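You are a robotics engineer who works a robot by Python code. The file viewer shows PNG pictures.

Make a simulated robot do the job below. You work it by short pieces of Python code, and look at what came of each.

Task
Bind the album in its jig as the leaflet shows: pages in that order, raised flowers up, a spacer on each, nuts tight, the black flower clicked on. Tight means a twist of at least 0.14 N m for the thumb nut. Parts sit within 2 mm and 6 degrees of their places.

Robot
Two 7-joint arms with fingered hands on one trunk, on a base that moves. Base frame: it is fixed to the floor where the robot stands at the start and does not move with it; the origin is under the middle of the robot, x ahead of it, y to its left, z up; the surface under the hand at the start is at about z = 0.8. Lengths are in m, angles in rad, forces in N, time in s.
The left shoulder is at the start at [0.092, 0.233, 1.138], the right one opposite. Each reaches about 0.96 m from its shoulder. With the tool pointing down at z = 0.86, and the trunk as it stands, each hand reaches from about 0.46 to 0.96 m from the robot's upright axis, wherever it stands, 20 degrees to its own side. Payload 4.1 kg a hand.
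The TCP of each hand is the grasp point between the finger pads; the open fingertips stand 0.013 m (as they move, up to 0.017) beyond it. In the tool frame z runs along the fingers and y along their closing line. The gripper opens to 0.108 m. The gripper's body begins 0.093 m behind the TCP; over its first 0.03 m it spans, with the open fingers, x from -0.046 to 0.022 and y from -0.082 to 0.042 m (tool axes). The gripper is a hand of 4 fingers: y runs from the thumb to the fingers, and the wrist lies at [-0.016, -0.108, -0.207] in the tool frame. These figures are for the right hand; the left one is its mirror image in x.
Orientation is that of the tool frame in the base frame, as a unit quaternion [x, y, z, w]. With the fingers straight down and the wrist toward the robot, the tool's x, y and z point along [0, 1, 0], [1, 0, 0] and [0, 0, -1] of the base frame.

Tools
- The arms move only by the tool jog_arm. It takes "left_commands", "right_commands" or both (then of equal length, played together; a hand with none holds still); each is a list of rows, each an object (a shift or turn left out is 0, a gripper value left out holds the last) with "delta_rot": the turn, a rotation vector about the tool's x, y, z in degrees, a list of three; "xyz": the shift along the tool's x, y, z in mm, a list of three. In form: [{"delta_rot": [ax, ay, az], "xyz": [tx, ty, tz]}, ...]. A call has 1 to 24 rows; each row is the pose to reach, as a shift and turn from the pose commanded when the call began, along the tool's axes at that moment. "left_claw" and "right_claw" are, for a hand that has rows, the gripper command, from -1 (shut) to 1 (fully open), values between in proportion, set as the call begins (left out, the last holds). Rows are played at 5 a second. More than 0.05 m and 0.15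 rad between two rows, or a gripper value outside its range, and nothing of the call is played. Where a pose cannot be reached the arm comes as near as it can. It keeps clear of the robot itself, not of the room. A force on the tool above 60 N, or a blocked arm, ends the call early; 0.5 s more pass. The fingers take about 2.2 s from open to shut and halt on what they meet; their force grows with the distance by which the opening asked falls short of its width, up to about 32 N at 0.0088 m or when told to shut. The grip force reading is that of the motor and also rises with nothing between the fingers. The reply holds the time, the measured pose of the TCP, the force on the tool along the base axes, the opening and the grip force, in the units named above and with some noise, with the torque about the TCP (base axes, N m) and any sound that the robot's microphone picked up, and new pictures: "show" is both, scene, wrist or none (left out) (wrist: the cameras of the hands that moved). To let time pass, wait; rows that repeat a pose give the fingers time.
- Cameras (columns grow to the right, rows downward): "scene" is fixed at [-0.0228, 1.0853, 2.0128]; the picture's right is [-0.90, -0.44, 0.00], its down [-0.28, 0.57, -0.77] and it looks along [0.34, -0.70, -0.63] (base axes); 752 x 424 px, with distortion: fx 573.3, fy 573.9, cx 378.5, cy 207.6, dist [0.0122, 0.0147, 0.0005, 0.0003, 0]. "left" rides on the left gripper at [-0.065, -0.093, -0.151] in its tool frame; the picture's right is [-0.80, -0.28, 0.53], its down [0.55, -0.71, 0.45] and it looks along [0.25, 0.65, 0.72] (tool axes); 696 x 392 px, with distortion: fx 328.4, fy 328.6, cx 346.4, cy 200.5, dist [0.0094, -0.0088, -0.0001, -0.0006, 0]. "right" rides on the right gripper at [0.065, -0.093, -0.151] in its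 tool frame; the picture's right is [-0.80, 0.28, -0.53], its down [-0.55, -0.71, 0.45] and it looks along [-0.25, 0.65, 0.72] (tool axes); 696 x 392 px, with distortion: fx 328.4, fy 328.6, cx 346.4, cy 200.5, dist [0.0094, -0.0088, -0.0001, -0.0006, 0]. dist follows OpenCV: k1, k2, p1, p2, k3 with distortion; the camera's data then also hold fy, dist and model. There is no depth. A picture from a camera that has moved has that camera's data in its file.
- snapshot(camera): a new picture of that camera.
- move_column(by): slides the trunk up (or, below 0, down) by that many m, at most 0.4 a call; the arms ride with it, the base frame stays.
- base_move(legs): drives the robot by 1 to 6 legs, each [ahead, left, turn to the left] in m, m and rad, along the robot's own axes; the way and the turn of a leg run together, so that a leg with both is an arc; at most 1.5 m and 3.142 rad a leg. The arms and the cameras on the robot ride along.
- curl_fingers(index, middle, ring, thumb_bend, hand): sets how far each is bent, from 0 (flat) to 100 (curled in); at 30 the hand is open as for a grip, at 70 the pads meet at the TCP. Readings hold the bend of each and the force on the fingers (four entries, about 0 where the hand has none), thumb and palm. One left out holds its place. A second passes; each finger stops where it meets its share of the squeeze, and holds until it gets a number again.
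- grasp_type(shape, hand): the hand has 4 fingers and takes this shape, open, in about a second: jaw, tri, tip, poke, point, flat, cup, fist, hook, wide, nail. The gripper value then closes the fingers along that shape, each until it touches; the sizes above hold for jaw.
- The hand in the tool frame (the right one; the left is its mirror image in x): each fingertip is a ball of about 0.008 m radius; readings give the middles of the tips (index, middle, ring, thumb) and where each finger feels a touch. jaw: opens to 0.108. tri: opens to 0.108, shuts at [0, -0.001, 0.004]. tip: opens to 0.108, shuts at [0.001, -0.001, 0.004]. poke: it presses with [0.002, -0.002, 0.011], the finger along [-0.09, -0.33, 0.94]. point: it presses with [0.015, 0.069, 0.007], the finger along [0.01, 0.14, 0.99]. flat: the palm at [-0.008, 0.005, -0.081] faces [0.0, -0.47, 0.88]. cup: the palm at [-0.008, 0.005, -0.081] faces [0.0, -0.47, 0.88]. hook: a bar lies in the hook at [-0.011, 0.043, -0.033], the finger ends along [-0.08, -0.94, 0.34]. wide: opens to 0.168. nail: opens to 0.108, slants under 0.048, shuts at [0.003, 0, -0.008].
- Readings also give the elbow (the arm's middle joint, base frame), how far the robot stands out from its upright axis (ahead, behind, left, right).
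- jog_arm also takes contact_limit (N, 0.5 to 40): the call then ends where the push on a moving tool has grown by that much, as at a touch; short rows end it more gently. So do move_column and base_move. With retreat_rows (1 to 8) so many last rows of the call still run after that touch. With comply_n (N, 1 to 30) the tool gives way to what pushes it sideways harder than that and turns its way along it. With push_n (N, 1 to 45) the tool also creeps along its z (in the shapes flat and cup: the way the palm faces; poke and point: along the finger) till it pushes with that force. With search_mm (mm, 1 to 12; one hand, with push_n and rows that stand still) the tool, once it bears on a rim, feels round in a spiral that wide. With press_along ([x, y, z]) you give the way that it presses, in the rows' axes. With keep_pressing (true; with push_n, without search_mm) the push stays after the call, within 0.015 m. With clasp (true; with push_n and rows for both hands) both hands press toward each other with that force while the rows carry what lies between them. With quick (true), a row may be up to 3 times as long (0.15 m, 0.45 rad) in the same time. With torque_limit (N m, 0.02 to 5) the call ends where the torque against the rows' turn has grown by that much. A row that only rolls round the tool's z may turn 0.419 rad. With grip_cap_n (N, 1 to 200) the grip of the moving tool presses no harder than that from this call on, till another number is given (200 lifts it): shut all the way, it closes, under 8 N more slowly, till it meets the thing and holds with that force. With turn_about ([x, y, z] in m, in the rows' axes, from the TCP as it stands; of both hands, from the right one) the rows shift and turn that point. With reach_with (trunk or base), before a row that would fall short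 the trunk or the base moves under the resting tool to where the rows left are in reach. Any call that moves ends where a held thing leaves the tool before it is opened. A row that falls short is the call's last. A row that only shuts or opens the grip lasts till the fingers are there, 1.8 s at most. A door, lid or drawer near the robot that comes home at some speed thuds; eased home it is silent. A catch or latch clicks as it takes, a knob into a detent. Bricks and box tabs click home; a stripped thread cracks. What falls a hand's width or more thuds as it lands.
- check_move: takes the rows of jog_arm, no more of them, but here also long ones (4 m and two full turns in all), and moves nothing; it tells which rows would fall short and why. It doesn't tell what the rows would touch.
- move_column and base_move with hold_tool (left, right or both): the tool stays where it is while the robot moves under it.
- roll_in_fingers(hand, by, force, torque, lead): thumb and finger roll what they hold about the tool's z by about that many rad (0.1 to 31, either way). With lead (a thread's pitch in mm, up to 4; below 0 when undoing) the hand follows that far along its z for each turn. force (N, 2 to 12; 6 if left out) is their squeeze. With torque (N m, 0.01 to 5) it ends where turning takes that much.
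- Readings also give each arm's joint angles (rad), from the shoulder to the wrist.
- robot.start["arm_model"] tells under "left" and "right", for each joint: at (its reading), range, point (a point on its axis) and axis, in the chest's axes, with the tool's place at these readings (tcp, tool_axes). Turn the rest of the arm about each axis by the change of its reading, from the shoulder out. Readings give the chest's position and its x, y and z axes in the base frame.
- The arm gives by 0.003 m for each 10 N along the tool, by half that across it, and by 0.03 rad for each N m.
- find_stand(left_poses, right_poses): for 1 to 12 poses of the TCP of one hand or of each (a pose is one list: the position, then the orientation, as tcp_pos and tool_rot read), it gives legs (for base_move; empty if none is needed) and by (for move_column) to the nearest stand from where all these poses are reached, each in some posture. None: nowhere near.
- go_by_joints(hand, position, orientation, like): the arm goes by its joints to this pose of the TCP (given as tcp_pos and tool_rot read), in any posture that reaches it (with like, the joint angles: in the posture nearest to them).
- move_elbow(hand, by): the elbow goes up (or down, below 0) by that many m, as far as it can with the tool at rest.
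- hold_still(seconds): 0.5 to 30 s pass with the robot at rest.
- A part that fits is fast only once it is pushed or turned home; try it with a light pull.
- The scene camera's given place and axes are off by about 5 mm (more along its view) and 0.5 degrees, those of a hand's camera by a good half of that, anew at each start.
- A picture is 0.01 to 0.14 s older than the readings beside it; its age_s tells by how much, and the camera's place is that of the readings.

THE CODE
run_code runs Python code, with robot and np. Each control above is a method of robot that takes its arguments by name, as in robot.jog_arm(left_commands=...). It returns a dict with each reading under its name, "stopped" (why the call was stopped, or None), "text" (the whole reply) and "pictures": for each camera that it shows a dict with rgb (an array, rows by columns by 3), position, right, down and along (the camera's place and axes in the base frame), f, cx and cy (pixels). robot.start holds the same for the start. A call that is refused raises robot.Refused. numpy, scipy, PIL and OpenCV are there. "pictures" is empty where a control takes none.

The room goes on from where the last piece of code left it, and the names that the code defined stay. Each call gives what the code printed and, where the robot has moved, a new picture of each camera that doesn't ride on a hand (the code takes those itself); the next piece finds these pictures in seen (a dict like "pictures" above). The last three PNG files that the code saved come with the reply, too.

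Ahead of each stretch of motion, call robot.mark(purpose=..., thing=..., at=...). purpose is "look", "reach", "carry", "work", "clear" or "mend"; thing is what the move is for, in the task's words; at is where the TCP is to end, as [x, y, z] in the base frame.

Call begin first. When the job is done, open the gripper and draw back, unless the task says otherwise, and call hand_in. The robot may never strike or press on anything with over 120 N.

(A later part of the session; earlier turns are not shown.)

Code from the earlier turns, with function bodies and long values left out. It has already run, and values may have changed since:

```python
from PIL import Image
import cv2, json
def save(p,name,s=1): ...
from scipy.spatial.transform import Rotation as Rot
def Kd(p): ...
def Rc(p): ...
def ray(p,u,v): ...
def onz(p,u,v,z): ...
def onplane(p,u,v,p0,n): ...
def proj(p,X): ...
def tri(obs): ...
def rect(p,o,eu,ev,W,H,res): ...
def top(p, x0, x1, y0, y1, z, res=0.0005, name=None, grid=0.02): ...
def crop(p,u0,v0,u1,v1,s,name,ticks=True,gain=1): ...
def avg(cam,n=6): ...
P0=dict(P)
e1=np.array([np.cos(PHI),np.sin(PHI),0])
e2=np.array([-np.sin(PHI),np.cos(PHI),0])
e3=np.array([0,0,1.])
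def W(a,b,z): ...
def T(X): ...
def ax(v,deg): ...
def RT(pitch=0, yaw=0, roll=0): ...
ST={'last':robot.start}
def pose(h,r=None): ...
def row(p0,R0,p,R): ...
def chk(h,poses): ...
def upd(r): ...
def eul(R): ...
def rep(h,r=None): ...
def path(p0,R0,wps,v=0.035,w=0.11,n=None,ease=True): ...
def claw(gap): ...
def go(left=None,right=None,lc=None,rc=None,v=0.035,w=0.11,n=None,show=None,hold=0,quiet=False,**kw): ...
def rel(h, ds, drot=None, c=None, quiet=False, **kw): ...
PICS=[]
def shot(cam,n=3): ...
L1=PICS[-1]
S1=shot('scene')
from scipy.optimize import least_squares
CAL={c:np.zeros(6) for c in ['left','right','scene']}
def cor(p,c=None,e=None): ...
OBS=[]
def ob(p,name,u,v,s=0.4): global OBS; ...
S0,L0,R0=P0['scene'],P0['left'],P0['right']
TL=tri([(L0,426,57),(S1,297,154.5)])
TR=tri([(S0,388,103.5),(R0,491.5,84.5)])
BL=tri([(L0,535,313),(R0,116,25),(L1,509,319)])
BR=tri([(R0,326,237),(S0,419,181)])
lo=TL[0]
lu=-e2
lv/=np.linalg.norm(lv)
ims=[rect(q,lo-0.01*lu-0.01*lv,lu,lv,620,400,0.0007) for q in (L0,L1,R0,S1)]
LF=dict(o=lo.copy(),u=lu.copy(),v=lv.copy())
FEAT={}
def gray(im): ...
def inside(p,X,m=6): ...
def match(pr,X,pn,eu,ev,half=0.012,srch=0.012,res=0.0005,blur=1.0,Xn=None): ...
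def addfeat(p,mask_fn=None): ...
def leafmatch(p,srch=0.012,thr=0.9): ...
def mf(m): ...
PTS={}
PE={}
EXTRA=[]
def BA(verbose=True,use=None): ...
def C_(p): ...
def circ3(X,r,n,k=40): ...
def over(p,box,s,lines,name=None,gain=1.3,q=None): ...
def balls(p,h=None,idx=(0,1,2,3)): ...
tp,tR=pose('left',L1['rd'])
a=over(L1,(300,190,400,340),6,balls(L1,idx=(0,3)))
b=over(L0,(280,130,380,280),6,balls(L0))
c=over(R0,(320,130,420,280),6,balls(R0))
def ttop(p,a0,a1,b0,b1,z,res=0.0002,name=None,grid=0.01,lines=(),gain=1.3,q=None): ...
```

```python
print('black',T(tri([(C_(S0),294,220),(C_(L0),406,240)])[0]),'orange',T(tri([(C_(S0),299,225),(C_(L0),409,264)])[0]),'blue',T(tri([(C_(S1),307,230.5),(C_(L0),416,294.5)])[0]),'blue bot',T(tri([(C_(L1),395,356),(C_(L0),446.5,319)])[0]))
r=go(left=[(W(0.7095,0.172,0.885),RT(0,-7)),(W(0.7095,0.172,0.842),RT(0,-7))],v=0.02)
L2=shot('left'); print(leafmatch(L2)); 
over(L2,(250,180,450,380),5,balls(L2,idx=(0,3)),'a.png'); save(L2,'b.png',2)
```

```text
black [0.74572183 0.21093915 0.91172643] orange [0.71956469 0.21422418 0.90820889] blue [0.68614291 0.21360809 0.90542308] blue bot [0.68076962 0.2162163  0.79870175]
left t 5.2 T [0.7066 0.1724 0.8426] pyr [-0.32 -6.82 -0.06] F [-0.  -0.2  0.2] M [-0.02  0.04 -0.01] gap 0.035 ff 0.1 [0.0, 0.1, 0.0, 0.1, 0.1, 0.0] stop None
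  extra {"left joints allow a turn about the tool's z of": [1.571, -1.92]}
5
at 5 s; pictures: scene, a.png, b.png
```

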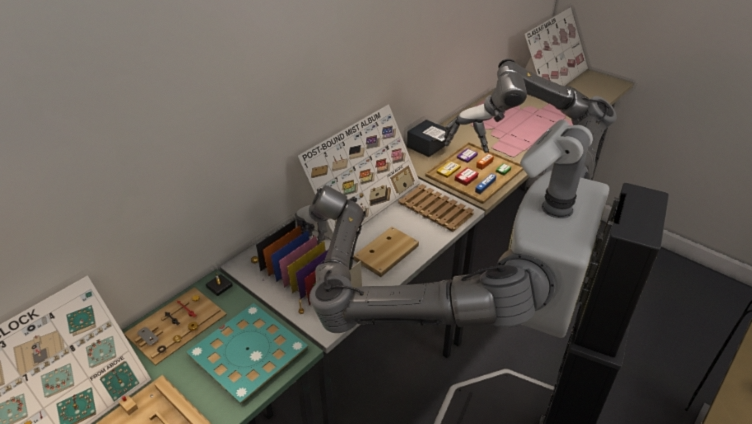

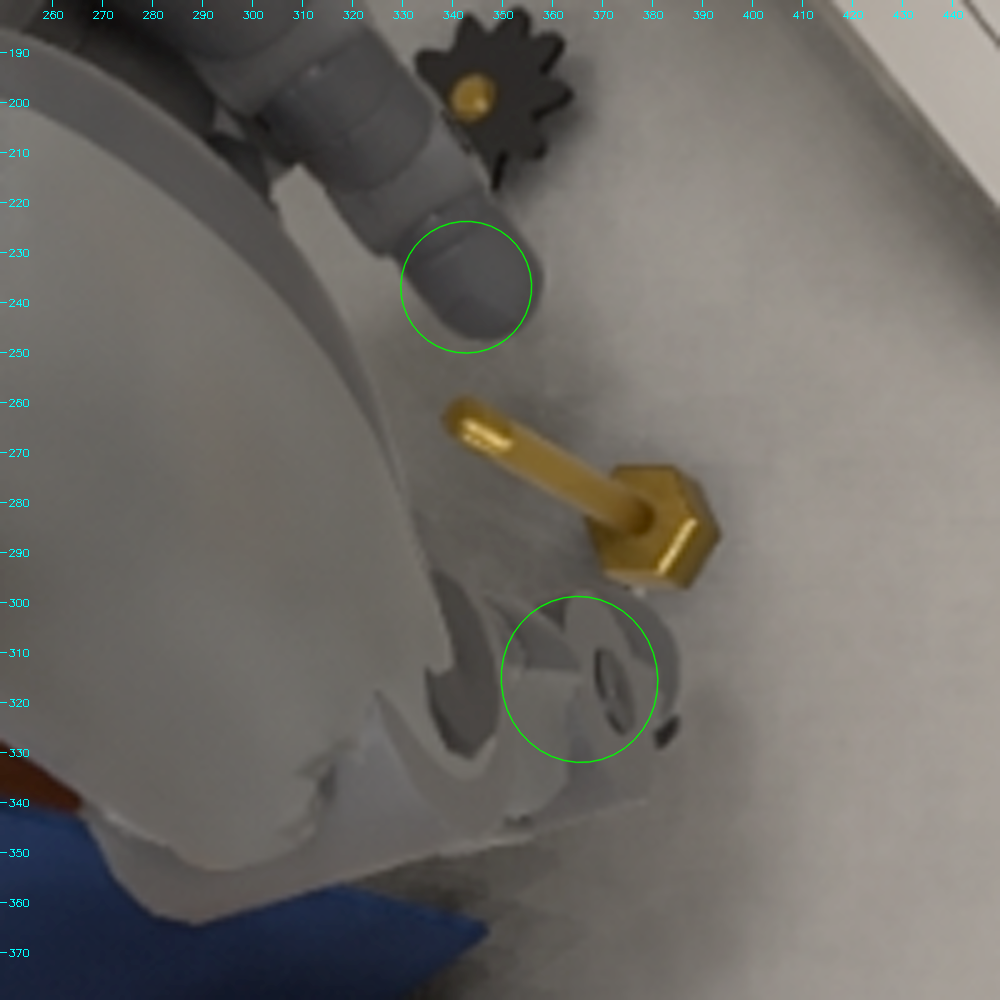

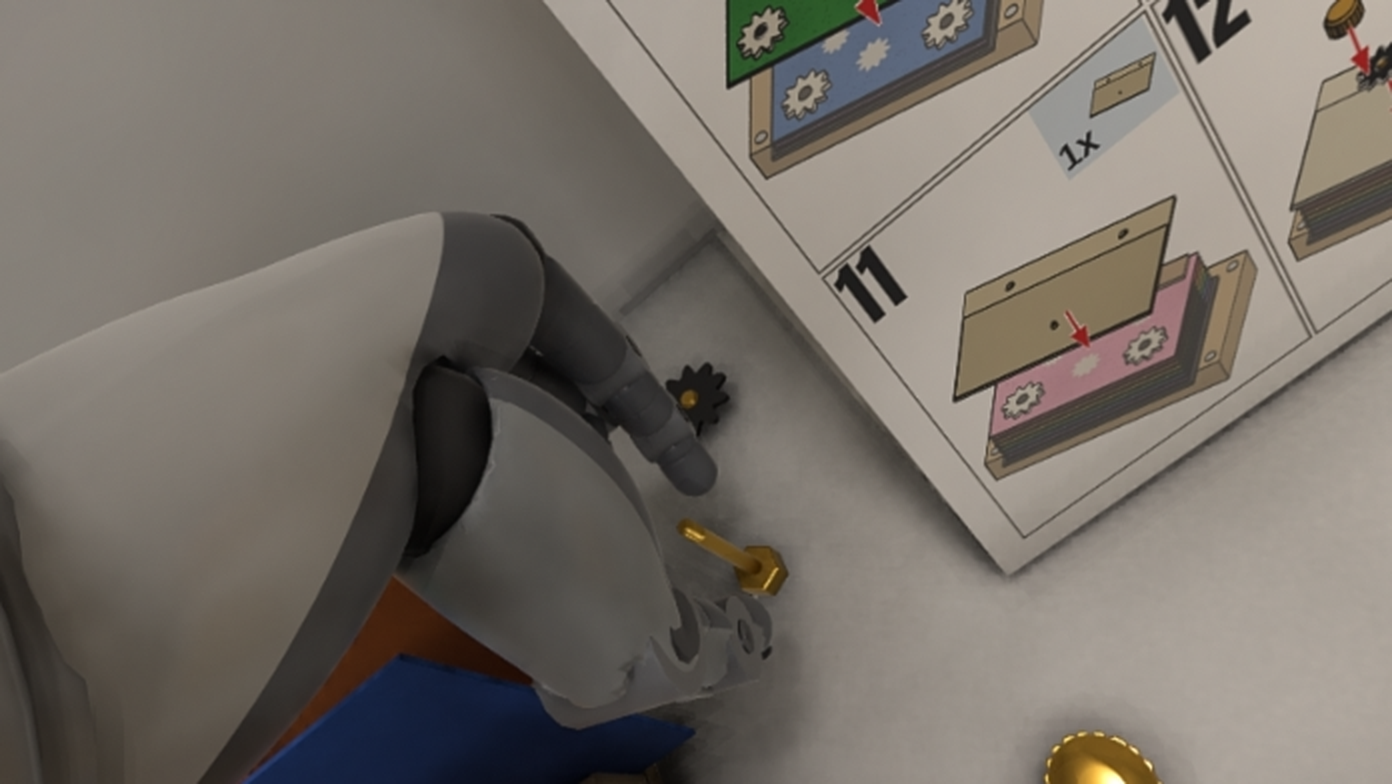

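```python
def orth(M):
    U,S_,Vt=np.linalg.svd(M); return U@Vt
ML=orth(np.array([[-0.798,-0.2835,0.532],[0.549,-0.706,0.448],[0.2485,0.650,0.7187]]))
MOUNT={'left':(np.array([-0.065,-0.093,-0.151]),ML),'right':(np.array([0.065,-0.093,-0.151]),np.diag([-1,1,1])@ML@np.diag([-1,1,1]))}
def tcp_of(p):
    t,M=MOUNT[p['cam']]; R=Rc(p).T@M; return np.array(p['position'])-R@t,R
for p in (L0,R0,L1,L2):
    a,R=tcp_of(p); b,R2=pose(p['cam'],p['rd']); print(T(a).round(4),eul(R),T(b).round(4),eul(R2),p['age_s'])
r=robot.snapshot(camera='left'); print(r['pictures']['left']['position'],L2['position'])
print(ST['last']['text'])
```

```text
[0.6491 0.1834 1.0871] [-0.11 15.12  0.13] [0.6495 0.1851 1.0866] [-0.08 15.2   0.08] 0.043
[ 0.4833 -0.2881  1.0454] [-0.08 15.22  0.16] [ 0.4841 -0.287   1.045 ] [-0.08 15.2   0.08] 0.035
[0.689  0.1632 0.9496] [ 0.19  0.2  -0.03] [0.6896 0.1645 0.9504] [ 0.18  0.09 -0.14] 0.04
[0.7067 0.1702 0.8441] [-0.39 -6.85  0.01] [0.7066 0.1724 0.8426] [-0.32 -6.82 -0.06] 0.048
[ 0.6169 -0.0468  0.9957] [ 0.6169 -0.0468  0.9957]
t: 5.2
left_tcp_pos: [0.7271, -0.0189, 0.8426]
left_tool_rot: [0.829, 0.559, -0.002, -0.002]
left_contact_force: [-0.1, -0.2, 0.2]
left_moment: [-0.01, 0.04, -0.01]
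left_finger_gap: 0.035
left_finger_force: 0.1
left_shape: tip
left_bend: [57.0, 93.0, 95.0, 56.0]
left_finger forces: [0.0, 0.1, 0.0, 0.1, 0.1, 0.0]
left_fingertips: [[-0.0002, 0.025, 0.0038], [0.0087, -0.0039, -0.0515], [0.0268, -0.0081, -0.0609], [0.002, -0.0253, 0.0031]]
left_joint angles: [1.187, 0.513, -1.161, 1.599, 0.763, -1.199, 0.969]
left_elbow: [0.446, 0.3218, 1.0227]
right_tcp_pos: [0.3921, -0.4039, 1.0448]
right_tool_rot: [0.707, 0.707, 0.001, -0.002]
right_contact_force: [-0.5, 0.7, 0.6]
right_moment: [0.03, 0.01, -0.03]
right_finger_gap: 0.1075
right_finger_force: 0.0
right_shape: jaw
right_bend: [30.0, 30.0, 30.0, 30.0]
right_finger forces: [0.0, 0.0, 0.0, 0.0, 0.0, 0.1]
right_fingertips: [[0.0094, 0.0606, 0.0046], [-0.0103, 0.062, 0.0046], [-0.0285, 0.0625, 0.0002], [-0.0071, -0.0612, 0.0019]]
right_joint angles: [-0.258, 1.515, 0.812, 2.234, -1.604, 1.496, -2.576]
right_elbow: [0.0609, -0.6238, 1.1207]
left joints allow a turn about the tool's z of: [1.571, -1.92]
trunk travel left (down, up): [-0.625, 0.315]
robot x, y, heading: [-0.0, 0.0009, -0.005]
stands out: [0.78, 0.289, 0.39, 0.695]
chest position: [0.0027, -0.0018, 1.1164]
chest axes: [[1.0, 0.0, -0.0033], [0.0, 1.0, 0.0018], [0.0033, -0.0018, 1.0]]
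at 5 s; pictures: none, as the robot has not moved
```

```python
ob(L2,'flower',343.8,198.9,.3)
def mf(m): pass
n0=len(FEAT)
# post features
ob(L0,'pAbase',472.5,287.3,.4);ob(L1,'pAbase',419,301.8,.4);ob(L2,'pAbase',376.3,282.7,.4)
ob(L0,'pAtop',462.8,277.6,.4);ob(L1,'pAtop',399.8,290,.4);ob(L2,'pAtop',342.0,262.6,.5)
ob(L0,'leafBL',535,313,.7);ob(R0,'leafBL',116,25,.7);ob(L1,'leafBL',509,319,.7);ob(L2,'leafBL',504,287,.7)
print(leafmatch(L2,0.008,0.85))
D=BA()
print({k:(np.round(v[:3]*1000,2),np.degrees(v[3:]).round(3)) for k,v in PE.items()})
tp,tR=tcp_of(L2)
for n in('pAbase','pAtop'): print(n,(tR.T@(PTS[n]-tp)*1000).round(1))
def balls(p,idx=(0,1,2,3)):
    h=p['cam']; tp,tR=tcp_of(p); out=[]
    for i in idx:
        X=tp+tR@np.array(p['rd'][h+'_fingertips'][i]); out.append(circ3(X,0.008,X-p['position']))
    return out
a=over(L2,(300,190,400,340),6,balls(L2,idx=(0,3)),q=cor(L2))
b=over(L0,(280,130,380,280),6,balls(L0),q=cor(L0))
c=over(R0,(320,130,420,280),6,balls(R0),q=cor(R0))
Image.fromarray(np.hstack([a,b,c])).save('a.png')
ttop(L2,.695,.725,.157,.187,PTS['pAbase'][2],0.00005,'b.png',grid=.005)
```

```text
5
left [-1.48  2.02  4.11] [-0.15   0.098  0.229] sd [2.21 2.05 3.08] [0.169 0.194 0.204]
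right [ 1.36  3.18 -5.12] [ 0.147  0.07  -0.057] sd [2.3  2.77 3.11] [0.259 0.214 0.203]
scene [ 0.08 -3.21  5.04] [-0.561 -0.182  0.115] sd [4.58 4.95 5.67] [0.162 0.15  0.22 ]
{3: (27, 0.14), 1: (28, 0.35), 2: (38, 0.08), 4: (28, 0.11), 5: (9, 0.12)}
leaf [0.8113 0.1128 1.0591] [-0.0029 -1.      0.0013] [-5.023e-01  4.000e-04 -8.647e-01]
flower [0.7834 0.164  0.8093] [2.5 2.1 3.6]
leafBL [0.6649 0.1146 0.8067] [2.1 2.  3.5]
pAbase [0.7082 0.1726 0.8109] [2.5 2.1 4. ]
pAtop [0.7099 0.1735 0.8484] [2.4 2.  3.6]
speck [0.5975 0.1441 0.7997] [2.2 2.  3.4]
{1: (array([0.16, 0.04, 0.18]), array([0.017, 0.011, 0.03 ])), 2: (array([ 0.01,  0.03, -0.02]), array([ 0.004,  0.002, -0.001])), 3: (array([-0.36, -0.13, -0.58]), array([-0.027, -0.014, -0.022])), 5: (array([0.11, 0.11, 0.23]), array([ 0.005,  0.006, -0.001]))}
pAbase [ 2.5  1.5 33.2]
pAtop [ 3.7  2.8 -4.4]
at 5 s; pictures: a.png, b.png
```

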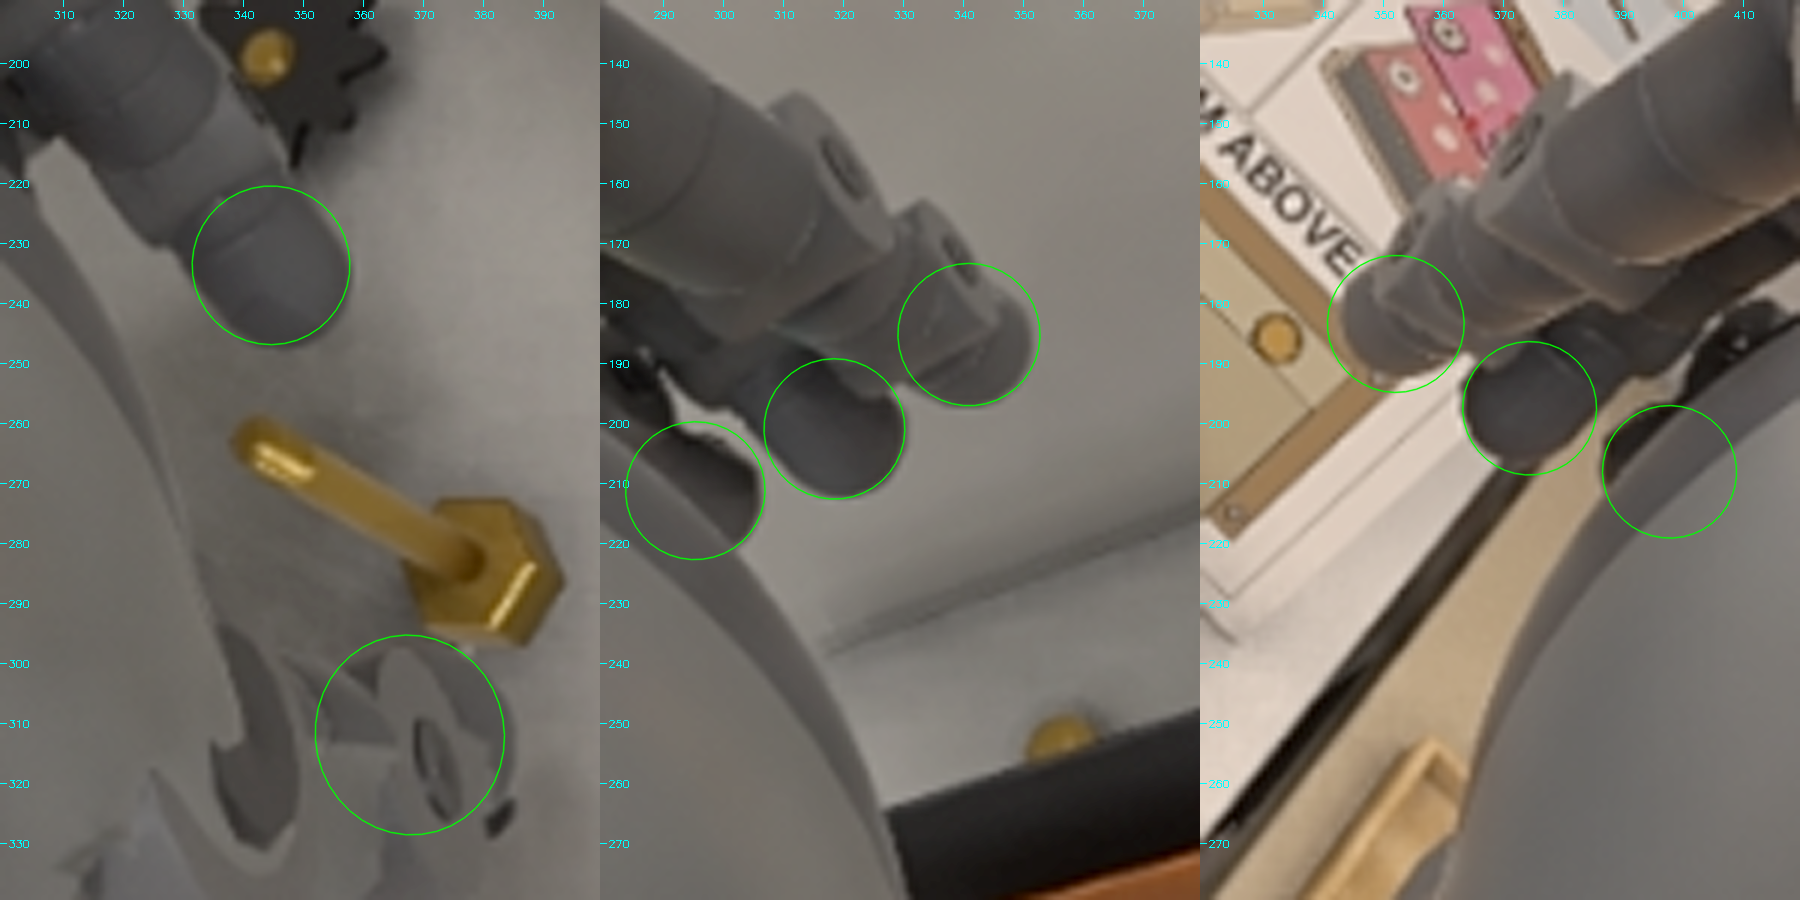

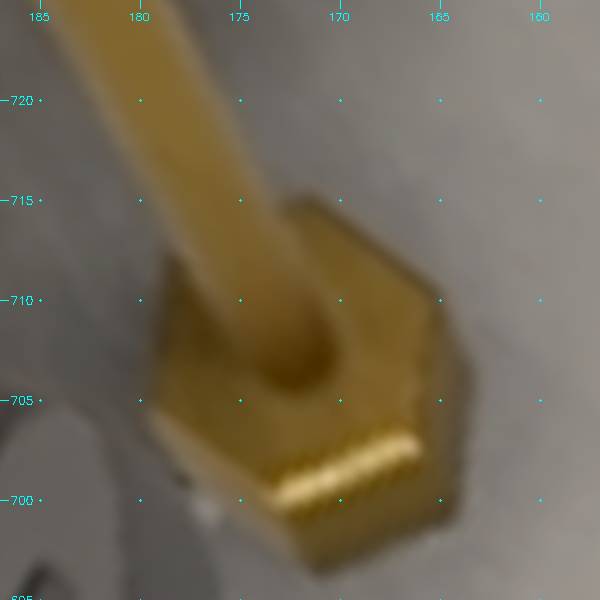

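```python
def cpose(h):
    p=robot.snapshot(camera=h)['pictures'][h]; p['cam']=h; return tcp_of(p)
r=rel('left',[(0.003,0.0035,0)]*6,c=-1,grip_cap_n=8,show='wrist')
p=r['pictures']['left']; p['cam']='left'; print(T(tcp_of(p)[0]).round(4),T(cpose('left')[0]).round(4))
print(r['text'])
L3=shot('left'); over(L3,(280,200,420,330),7,balls(L3,idx=(0,3)),'a.png')
```

```text
left t 6.9 T [0.7104 0.1765 0.8421] pyr [-0.32 -6.82 -0.06] F [ 0.5  0.  -0.2] M [-0.01 -0.02  0.01] gap 0.0 ff 7.8 [7.0, 0.0, 0.1, 0.0, 6.8, 0.0] stop None
  extra {'left_mean force': [0.1, 0.1, 0.25], 'left_touch': [[-0.0012, -0.0011, 0.0033], None, None, [-0.0021, -0.0071, 0.0044]], 'right_mean force': [0.1, -0.11, 0.31], "left joints allow a turn about the tool's z of": [1.571, -1.92]}
[0.7116 0.1742 0.8442] [0.7116 0.1742 0.8442]
t: 6.9
left_tcp_pos: [0.7318, -0.0159, 0.8421]
left_tool_rot: [0.829, 0.559, -0.002, -0.002]
left_contact_force: [0.5, -0.1, -0.2]
left_mean force: [0.1, 0.1, 0.25]
left_moment: [-0.02, -0.02, 0.01]
left_finger_gap: 0.0
left_finger_force: 7.8
left_shape: tip
left_bend: [69.0, 94.0, 96.0, 69.0]
left_finger forces: [7.0, 0.0, 0.1, 0.0, 6.8, 0.0]
left_fingertips: [[-0.0015, 0.0029, 0.0035], [0.0092, -0.0039, -0.0524], [0.0264, -0.0067, -0.0611], [-0.0003, -0.0127, 0.0044]]
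left_touch: [[-0.0012, -0.0011, 0.0033], -, -, [-0.0021, -0.0071, 0.0044]]
left_joint angles: [1.187, 0.515, -1.159, 1.583, 0.77, -1.19, 0.956]
left_elbow: [0.4461, 0.3226, 1.0225]
right_tcp_pos: [0.3922, -0.4039, 1.0447]
right_tool_rot: [0.707, 0.707, 0.0, -0.001]
right_contact_force: [-0.1, -0.9, 0.6]
right_mean force: [0.1, -0.11, 0.31]
right_moment: [0.01, -0.01, -0.02]
right_finger_gap: 0.1075
right_finger_force: 0.0
right_shape: jaw
right_bend: [30.0, 30.0, 30.0, 30.0]
right_finger forces: [0.0, 0.1, 0.0, 0.0, 0.0, 0.0]
right_fingertips: [[0.0094, 0.0606, 0.0046], [-0.0103, 0.062, 0.0046], [-0.0285, 0.0625, 0.0002], [-0.0071, -0.0612, 0.0019]]
right_joint angles: [-0.258, 1.515, 0.81, 2.234, -1.604, 1.496, -2.576]
right_elbow: [0.0609, -0.6238, 1.1207]
left joints allow a turn about the tool's z of: [1.571, -1.92]
trunk travel left (down, up): [-0.625, 0.315]
robot x, y, heading: [-0.0, 0.0009, -0.005]
stands out: [0.785, 0.289, 0.391, 0.695]
chest position: [0.0027, -0.0018, 1.1164]
chest axes: [[1.0, 0.0, -0.0033], [0.0, 1.0, 0.0017], [0.0033, -0.0017, 1.0]]
at 7 s; pictures: scene, a.png
```

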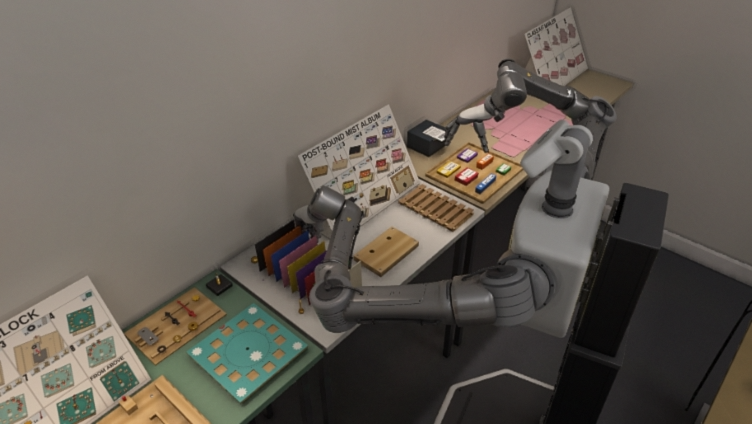

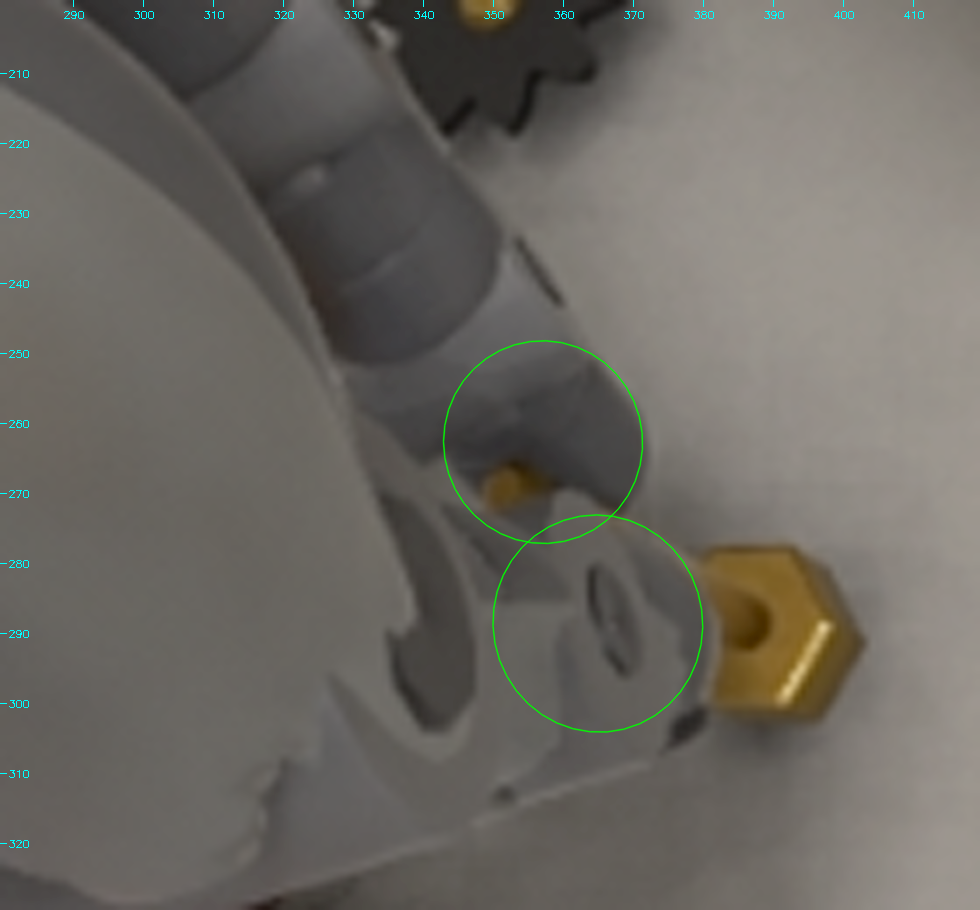

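```python
print(T(onz(cor(L3),385.5,288.5,0.806)),T(onz(cor(L2),376.3,282.7,0.806)))
_pose_reading=pose
def pose(h,r=None):
    return _pose_reading(h,r) if r is not None else cpose(h)
def rep(h,r=None):
    r=r or ST['last']; p,R=pose(h)
    print(h,'t',r['t'],'T',T(p).round(4),'pyr',eul(R),'F',T(r.get(h+'_mean force',r[h+'_contact_force'])).round(1),'M',T(r[h+'_moment']).round(2),'gap',r[h+'_finger_gap'],'ff',r[h+'_finger forces'],'stop',r['stopped'])
    ex={k:v for k,v in r.items() if k not in robot.start and k!='pictures' and 'mean force' not in k and 'joints allow' not in k}
    if ex: print('  extra',ex)
robot.mark(purpose='carry',thing='post',at=list(W(0.553,0.09,0.853)))
r=go(left=[(W(0.707,0.172,0.88),RT(0,-7)),(W(0.63,0.14,0.897),RT(0,-3)),(W(0.556,0.091,0.882),RT(0,0))],v=0.03)
L4=shot('left'); print(leafmatch(L4)); save(L4,'a.png',2); print(r['left_fingertips'])
```

```text
[0.70895797 0.17478166 0.806     ] [0.71093225 0.17415514 0.806     ]
left t 9.2 T [0.5537 0.0919 0.878 ] pyr [ 0.35 -0.55 -0.04] F [ 0.4  0.  -0.4] M [ 0.01 -0.02  0.02] gap 0.0 ff [9.0, 0.0, 0.0, 0.0, 8.8, 0.0] stop None
  extra {'left_touch': [[-0.0017, -0.002, 0.0041], None, None, [-0.0015, -0.0075, 0.0047]]}
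15
[[-0.0015, 0.0029, 0.0035], [0.0091, -0.003, -0.0632], [0.0271, -0.0051, -0.0716], [-0.0003, -0.0127, 0.0044]]
at 9 s; pictures: scene, a.png
```

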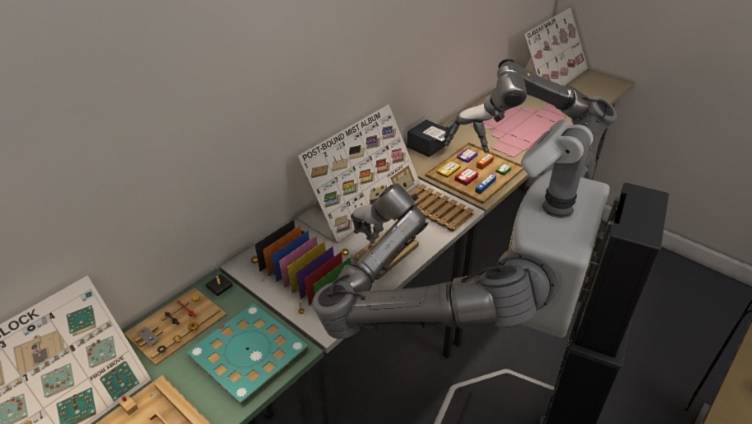

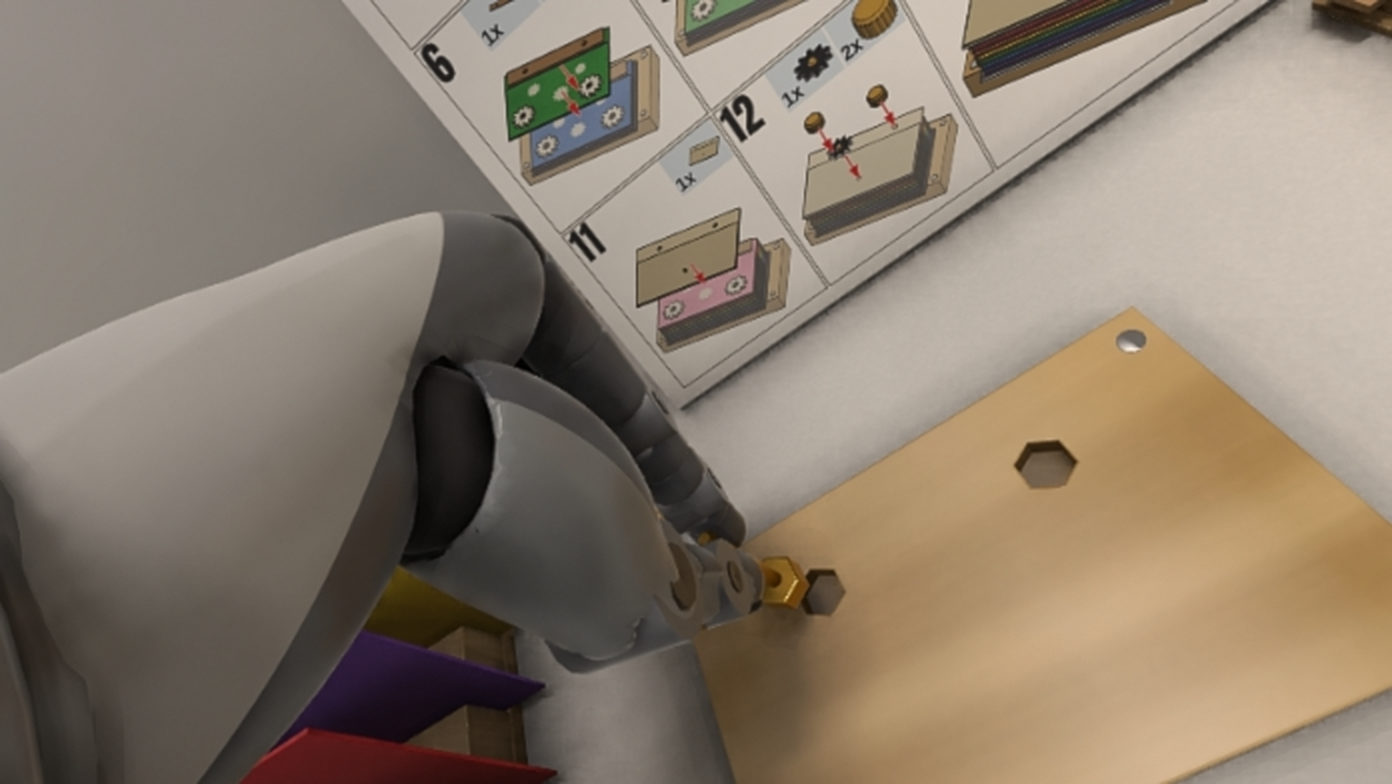

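```python
def blob(p,X,rad,mode='dark',res=None,q=None,n=e3,frac=0.5,dbg=None):
    # centroid of a blob in the plane through X; returns pixel, world point, equivalent diameter
    q=q or C_(p); res=res or rad/40; k=int(rad/res)
    eu=-e2-n*(-e2@n); eu=eu/np.linalg.norm(eu); ev=np.cross(eu,n)
    X=np.array(X,float)
    for it in range(3):
        im=rect(q,X-k*res*(eu+ev),eu,ev,2*k+1,2*k+1,res).astype(float)
        yy,xx=np.mgrid[-k:k+1,-k:k+1]; rr=np.hypot(xx,yy)
        bg=np.median(im[(rr>0.85*k)&(rr<=k)],0)
        if mode=='dark': d=(bg-im).mean(2)
        elif mode=='blue': d=(im[...,2]-im[...,0])-(bg[2]-bg[0])
        elif mode=='red': d=(bg[0]-im[...,0])
        else: d=np.linalg.norm(im-bg,axis=2)
        d[rr>k]=0; top_=np.percentile(d[d>0.3*d.max()],30); m=(d>frac*top_).astype(np.uint8)
        nl,lab,st,cen=cv2.connectedComponentsWithStats(m)
        if nl<2: return None
        i=1+np.argmax(st[1:,4]/(1+(np.hypot(*(cen[1:]-k).T)/(0.5*k))**2))
        cn=max(cv2.findContours((lab==i).astype(np.uint8),cv2.RETR_EXTERNAL,cv2.CHAIN_APPROX_NONE)[0],key=len)
        hl=cv2.convexHull(cn); mm=cv2.moments(hl)
        if mm['m00']==0: return None
        c=np.array([mm['m10'],mm['m01']])/mm['m00']
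        X=X+res*((c[0]-k)*eu+(c[1]-k)*ev)
    if dbg is not None:
        v=np.clip(im,0,255).astype(np.uint8).copy(); v=cv2.resize(v,(243,243)); s=243/(2*k+1); cv2.polylines(v,[((hl+.5)*s).astype(np.int32)],True,(0,255,0),1); dbg.append(v)
    return proj(q,X)[0],X,2*np.sqrt(mm['m00']/np.pi)*res
dbg=[]
for nm,p,g,rad,mode in [('h1',R0,W(.549,.0875,.815),.013,'red'),('h2',R0,W(.549,.007,.815),.013,'red'),('sBR',R0,W(.5695,-.0355,.815),.007,'blue'),('sBL',R0,W(.5695,.130,.815),.007,'blue'),('sFR',R0,W(.4785,-.0355,.815),.007,'blue'),
    ('h2',L4,onz(cor(L4),523,232,.815),.013,'red'),('sBR',L4,onz(cor(L4),565.5,170,.815),.007,'blue'),
    ('h2',S1,onz(cor(S1),388.3,237.5,.815),.016,'red'),('h1',S1,onz(cor(S1),371.3,250.7,.815),.016,'red')]:
    b=blob(p,g,rad,mode,dbg=dbg); print(nm,p['id'],b[0].round(1),T(b[1]).round(4),round(b[2],4)); ob(p,nm,*b[0],0.25)
Image.fromarray(np.vstack([np.hstack(dbg[:5]),np.hstack(dbg[5:]+[dbg[0]*0])])).save('a.png')
ob(L4,'leafBL',340.5,203.5,.7)
D=BA()
zj=PTS['h2'][2]
ttop(L4,.53,.59,.07,.13,zj,0.00007,'b.png',grid=.005)
```

```text
h1 2 [35.  52.8] [0.5501 0.0905 0.815 ] 0.0159
h2 2 [ 87.4 104.4] [0.55   0.0097 0.815 ] 0.0161
sBR 2 [131.1 124.4] [ 0.5705 -0.0328  0.815 ] 0.0092
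sBL 2 [27.5 22.1] [0.5706 0.1333 0.815 ] 0.0091
sFR 2 [ 47.7 158.3] [ 0.4793 -0.0327  0.815 ] 0.009
h2 7 [522.1 231.5] [0.5501 0.0044 0.815 ] 0.0164
sBR 7 [565.  169.9] [ 0.5707 -0.0387  0.815 ] 0.0085
h2 4 [388.6 237.8] [5.511e-01 2.000e-04 8.150e-01] 0.0172
h1 4 [371.5 250.9] [0.5515 0.0805 0.815 ] 0.0166
left [-2.16  3.01  3.72] [-0.162  0.262  0.384] sd [2.16 1.88 2.76] [0.132 0.13  0.133]
right [ 1.11  2.31 -4.72] [0.085 0.105 0.005] sd [2.2  2.4  2.79] [0.222 0.188 0.145]
scene [ 1.4  -3.28  5.56] [-0.55  -0.103  0.125] sd [4.35 4.81 4.38] [0.157 0.139 0.158]
{3: (27, 0.13), 1: (28, 0.36), 2: (42, 0.11), 4: (30, 0.11), 5: (9, 0.15), 7: (18, 0.25)}
leaf [0.8107 0.1128 1.0595] [-3.e-04 -1.e+00 -3.e-04] [-5.005e-01  4.000e-04 -8.657e-01]
flower [0.7833 0.1656 0.8097] [2.3 1.8 3.5]
h1 [0.5475 0.0863 0.8211] [2.  1.8 3.1]
h2 [0.5474 0.0065 0.8212] [2.  1.7 3. ]
leafBL [0.6651 0.1156 0.8061] [2.  1.7 3.4]
pAbase [0.7081 0.174  0.8109] [2.3 1.7 3.8]
pAtop [0.7097 0.1749 0.8486] [2.2 1.7 3.5]
sBR [ 0.5676 -0.0353  0.8214] [2.  1.7 3. ]
speck [0.5974 0.1452 0.7999] [2.  1.8 3.3]
at 9 s; pictures: a.png, b.png
```

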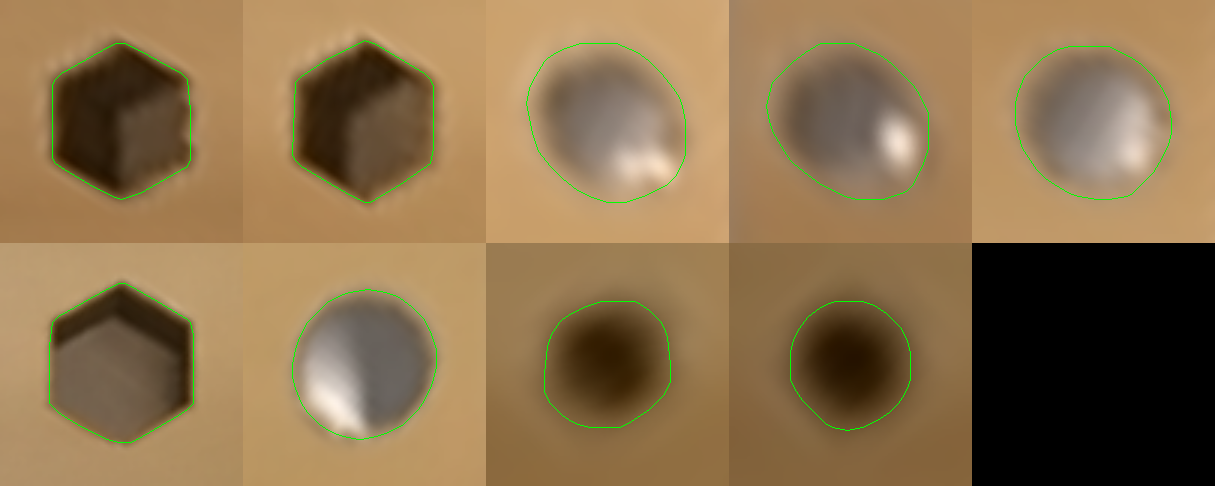

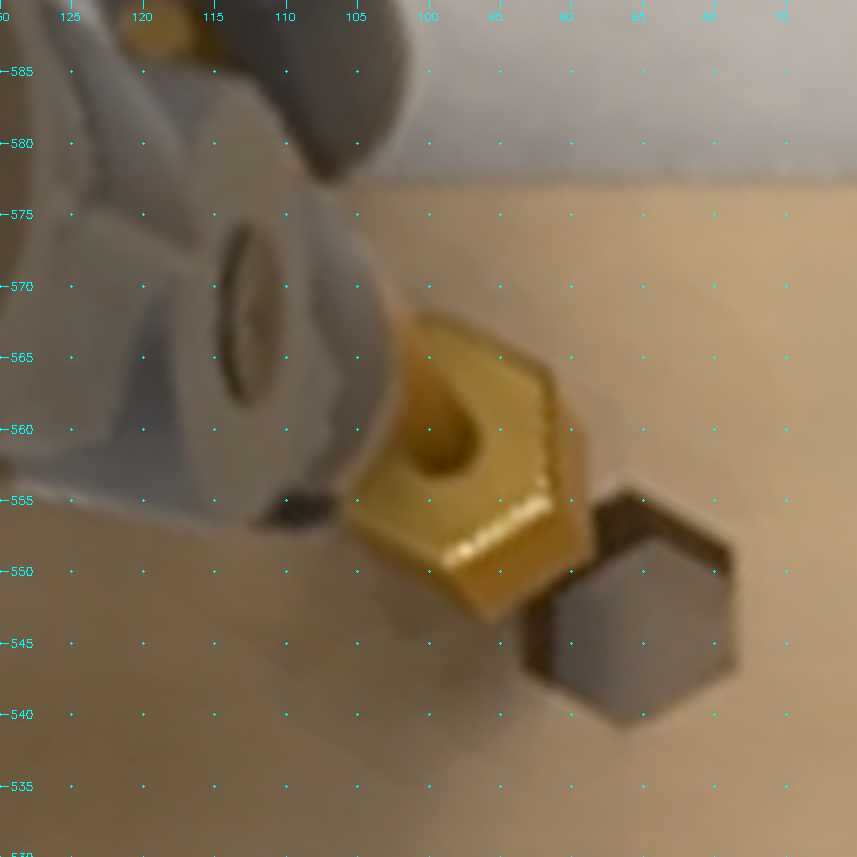

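```python
def hexa(c,af,yaw=0):
    t=np.radians(np.arange(7)*60+yaw); r=af/np.sqrt(3)
    return np.array(c)+r*(np.outer(np.cos(t),e1)+np.outer(np.sin(t),e2))
q=C_(L4); uv=proj(q,W(.5594,.0988,zj))[0]; tp,tR=tcp_of(L4)
hd=onz(q,*uv,tp[2]-0.0333); hd_t=tR.T@(hd-tp); print(T(hd),hd_t,uv)
H1=PTS['h1'].copy(); H2=PTS['h2'].copy()
tgtR=RT(0,-1.5); tgt=H1+e3*0.0085-tgtR@hd_t; print(T(tgt))
r=go(left=[(tgt,tgtR)],v=0.008)
L5=shot('left'); tp,tR=tcp_of(L5); hd=tp+tR@hd_t; print('head',T(hd),'pocket',T(H1))
over(L5,(350,255,430,325),12,[hexa(H1,.015),(hexa(hd,.0138,0),(255,0,0))],'a.png',q=cor(L5))
```

```text
[0.54798757 0.0911565  0.84472849] [-0.00072594 -0.00591224  0.03326484] [387.08172467 288.83805899]
[0.55345966 0.08685124 0.8628294 ]
left t 10.3 T [0.5547 0.0887 0.8648] pyr [-0.06 -1.    0.37] F [ 0.2  0.4 -1. ] M [ 0.02  0.01 -0.02] gap 0.0 ff [9.5, 0.0, 0.1, 0.0, 9.4, 0.0] stop None
  extra {'left_touch': [[-0.0011, -0.002, 0.0042], None, None, [-0.0019, -0.0069, 0.0028]]}
head [0.548769   0.08827621 0.83156441] pocket [0.54753044 0.08628032 0.82106456]
at 10 s; pictures: scene, a.png
```

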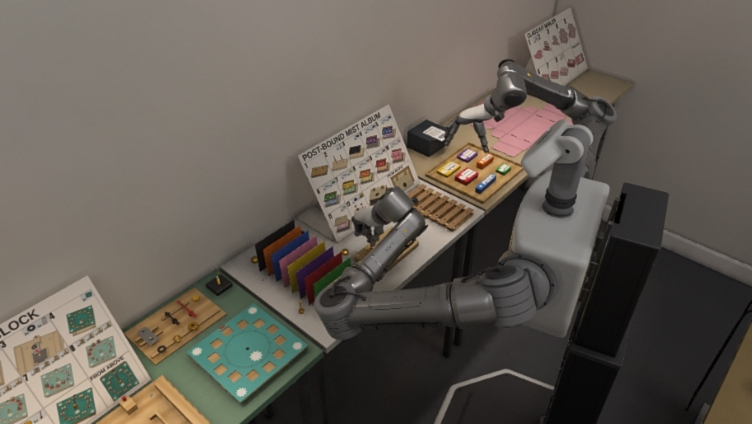

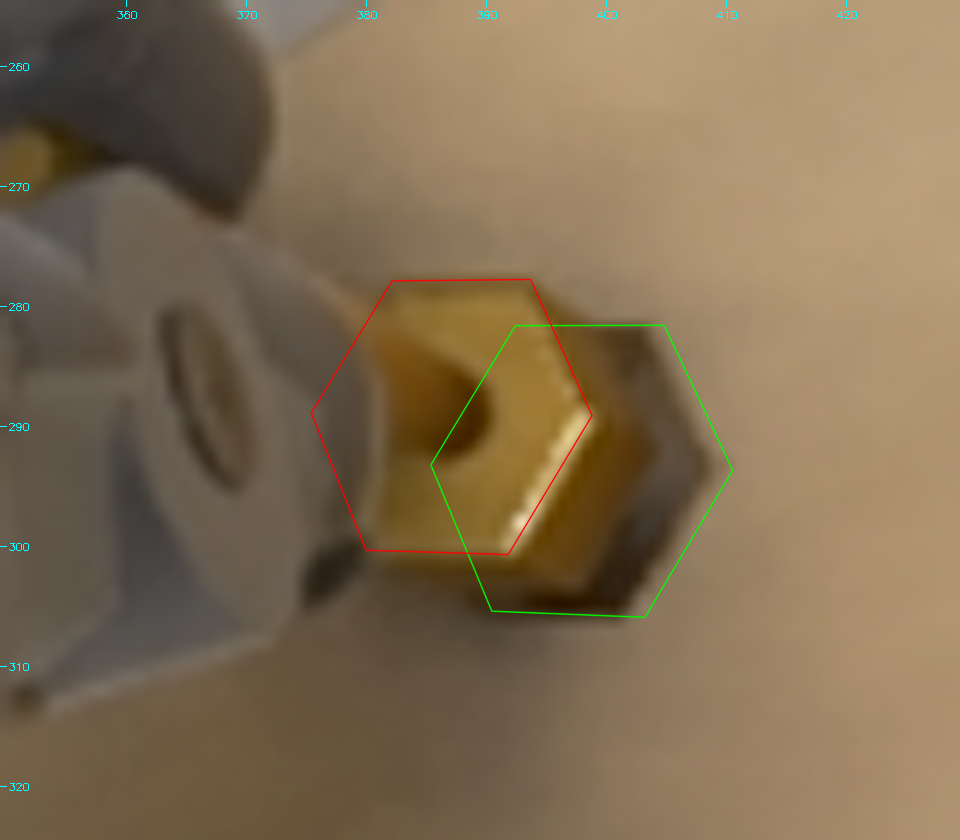

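```python
import inspect
SIGP=np.r_[[.0008]*3,[.001]*3]
def BA(verbose=True,use=None,nfev=30):
    from collections import Counter
    obs=[o for o in OBS if use is None or o[0] in use]
    cnt=Counter(o[1] for o in obs); obs=[o for o in obs if cnt[o[1]]>=2]
    names=sorted({o[1] for o in obs}); pids=sorted({o[0] for o in obs if PICS[o[0]]['cam']!='scene'})
    X0=np.array([PTS[n] if n in PTS else tri([(cor(PICS[o[0]]),o[2],o[3]) for o in obs if o[1]==n])[0] for n in names])
    ni={n:i for i,n in enumerate(names)}; lfi=[ni[n] for n in names if n.startswith('lf')]
    n0=np.cross(LF['u'],LF['v']); cams=['left','right','scene']
    byp={}
    for o in obs: byp.setdefault(o[0],[]).append(o)
    arr={pid:(np.array([ni[o[1]] for o in l]),np.array([o[2:4] for o in l]),np.array([o[4] for o in l])) for pid,l in byp.items()}
    def unpack(x): return {c:x[6*i:6*i+6] for i,c in enumerate(cams)},x[18:21],{p:x[21+6*i:27+6*i] for i,p in enumerate(pids)},x[21+6*len(pids):].reshape(-1,3)
    def f(x,det=False):
        C,pl,E,X=unpack(x); r=[]; D={}
        for pid,(ii,uv,s) in arr.items():
            p=PICS[pid]; e=proj(cor(p,C[p['cam']],E.get(pid)),X[ii])-uv; D[pid]=e; r.append((e/s[:,None]).ravel())
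        for c in cams: r.append(C[c]/(np.r_[.005,.005,.008,[.009]*3] if c=='scene' else np.r_[.003,.003,.004,[.005]*3]))
        for p in pids: r.append(E[p]/SIGP)
        d=X[lfi]-LF['o']; r.append((d@n0-pl[0]-pl[1]*(d@LF['u'])-pl[2]*(d@LF['v']))/0.0002)
        for fn in EXTRA: r.append(np.atleast_1d(fn(C,{n:X[i] for n,i in ni.items()})))
        return D if det else np.concatenate(r)
    x0=np.r_[np.concatenate([CAL[c] for c in cams]),0,0,0,np.concatenate([PE.get(p,np.zeros(6)) for p in pids]),X0.ravel()]
    s=least_squares(f,x0,loss='soft_l1',f_scale=1.5,x_scale=0.001,max_nfev=nfev)
    C,pl,E,X=unpack(s.x)
    for c in cams: CAL[c]=C[c].copy()
    PE.update({k:v.copy() for k,v in E.items()}); PTS.update({n:X[i].copy() for n,i in ni.items()})
    u=LF['u']+pl[1]*n0; v=LF['v']+pl[2]*n0; u/=np.linalg.norm(u); v-=u*(u@v); v/=np.linalg.norm(v); LF.update(o=LF['o']+pl[0]*n0,u=u,v=v)
    cov=np.linalg.pinv(s.jac.T@s.jac); sd=np.sqrt(np.diag(cov)); D=f(s.x,True)
    if verbose:
        for i,c in enumerate(cams): print(c,(CAL[c][:3]*1000).round(2),np.degrees(CAL[c][3:]).round(3),'sd',(sd[6*i:6*i+3]*1000).round(2),np.degrees(sd[6*i+3:6*i+6]).round(3))
        for pid,e in D.items(): print(pid,PICS[pid]['cam'],len(e),round(float(np.sqrt((e**2).mean())),2),(T(Rc(PICS[pid]).T@PE[pid][:3])*1000).round(1) if pid in PE else '',np.degrees(PE[pid][3:]).round(2) if pid in PE else '')
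        for n in names:
            if not n.startswith('lf'): print(n,T(PTS[n]).round(4),end='; ')
        print()
    return D
def leafmatch(p,srch=0.008,thr=0.9):
    q=C_(p); n=np.cross(LF['u'],LF['v']); k=0
    for nm,(pid,u,v) in FEAT.items():
        if pid==p['id']: continue
        pr=C_(PICS[pid]); X=onplane(pr,u,v,LF['o'],n)
        sc=p['cam']=='scene'
        m=match(pr,X,q,LF['u'],LF['v'],half=0.02 if sc else 0.012,srch=srch,blur=4 if sc else 1.5)
        if m and m[1]>thr: ob(p,nm,*m[0],0.2); k+=1
    return k
print(leafmatch(L5),leafmatch(L3))
for nm,rad,mode in (('h2',.013,'red'),('sBR',.007,'blue')):
    b=blob(L5,PTS[nm],rad,mode); ob(L5,nm,*b[0],0.2)
# physical constraints: pockets 80 mm apart on a level jig, fingertips as seen
EXTRA[:]=[lambda C,X:[(np.linalg.norm(X['h1']-X['h2'])-0.08)/0.0001,(X['h1'][2]-X['h2'][2])/0.0001]]
TIPOBS=[('left',[-0.0002,0.025,0.0038],344.6,233.8),('left',[0.0095,0.0602,0.0031],318.2,201.0),('left',[-0.0093,0.0615,0.0044],340.5,185.5),('right',[-0.0103,0.062,0.0046],374.6,196.3),('right',[0.0094,0.0606,0.0046],353.5,182.0)]
def tipres(C,X):
    r=[]
    for cam,x,u,v in TIPOBS:
        p=P0[cam]; tp,tR=tcp_of(p); r+=list((proj(cor(p,C[cam]),tp+tR@np.array(x))[0]-[u,v])/1.0)
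    return r
EXTRA.append(tipres)
D=BA()
def tcp_true(p):
    # tool pose with the picture's own correction
    q=cor(p,PE.get(p['id'],np.zeros(6))); return tcp_of(q)
for p in (L0,L1,L2,L3,L4,L5): print(T(tcp_true(p)[0]).round(4),T(tcp_of(p)[0]).round(4),T(p['rd']['left_tcp_pos']).round(4))
```

```text
11 4
left [-1.08  1.82  3.99] [-0.114  0.137  0.169] sd [0.61 0.62 2.25] [0.141 0.135 0.138]
right [ 0.54  4.52 -4.82] [ 0.03  -0.014 -0.119] sd [0.92 0.97 2.41] [0.196 0.167 0.132]
scene [ 1.51 -2.37  5.37] [-0.587 -0.129 -0.009] sd [4.27 4.52 4.49] [0.14  0.138 0.151]
3 left 27 0.13 [0.3 0.2 0.8] [-0.04 -0.03 -0.02]
1 left 28 0.34 [ 0.5 -0.2 -0.5] [0.01 0.01 0.07]
2 right 42 0.11 [ 0.  -0.2  0.2] [-0.   -0.   -0.01]
4 scene 30 0.11  
5 left 9 0.12 [ 0.6  0.1 -0.3] [-0.    0.01  0.  ]
7 left 18 0.22 [-0.6  0.6  1. ] [0.01 0.02 0.03]
8 left 13 0.1 [-0.3 -0.3 -0.7] [ 0.01 -0.01 -0.08]
6 left 4 0.02 [-0.7 -0.1 -0.5] [ 0.01 -0.01 -0.  ]
flower [0.7835 0.1638 0.8096]; h1 [0.5478 0.0853 0.8205]; h2 [0.5475 0.0053 0.8205]; leafBL [0.6655 0.1143 0.8059]; pAbase [0.7084 0.1723 0.8113]; pAtop [0.7102 0.1733 0.8487]; sBR [ 0.5675 -0.0366  0.8209]; speck [0.5979 0.144  0.7996]; 
[0.6496 0.1833 1.0866] [0.6491 0.1834 1.0871] [0.6495 0.1851 1.0866]
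[0.6894 0.1632 0.9504] [0.689  0.1632 0.9496] [0.6896 0.1645 0.9504]
[0.7073 0.1703 0.8438] [0.7067 0.1702 0.8441] [0.7066 0.1724 0.8426]
[0.7109 0.1742 0.8437] [0.7116 0.1742 0.8442] [0.7104 0.1765 0.8421]
[0.5531 0.0925 0.8791] [0.5537 0.0919 0.878 ] [0.5517 0.0941 0.8776]
[0.5544 0.0885 0.8641] [0.5547 0.0887 0.8648] [0.553  0.0891 0.8632]
at 10 s; pictures: none, as the robot has not moved
```

```python
H1=PTS['h1'].copy(); H2=PTS['h2'].copy(); zj=H1[2]
q=C_(L5); tp,tR=tcp_true(L5)
hz=T(tcp_true(L3)[0])[2]-0.8108
hd=onz(q,387.2,289.2,tp[2]-hz); print('head',T(hd),'pocket',T(H1),hz)
over(L5,(350,255,430,325),12,[hexa(H1,.015),(hexa(hd,.0138,0),(255,0,0)),(hexa(hd-e3*.006,.0138,0),(255,0,255))],'a.png')
```

```text
head [0.5482527  0.08617976 0.8312392 ] pocket [0.5478206  0.08530354 0.82049215] 0.032894073857030914
at 10 s; pictures: a.png
```

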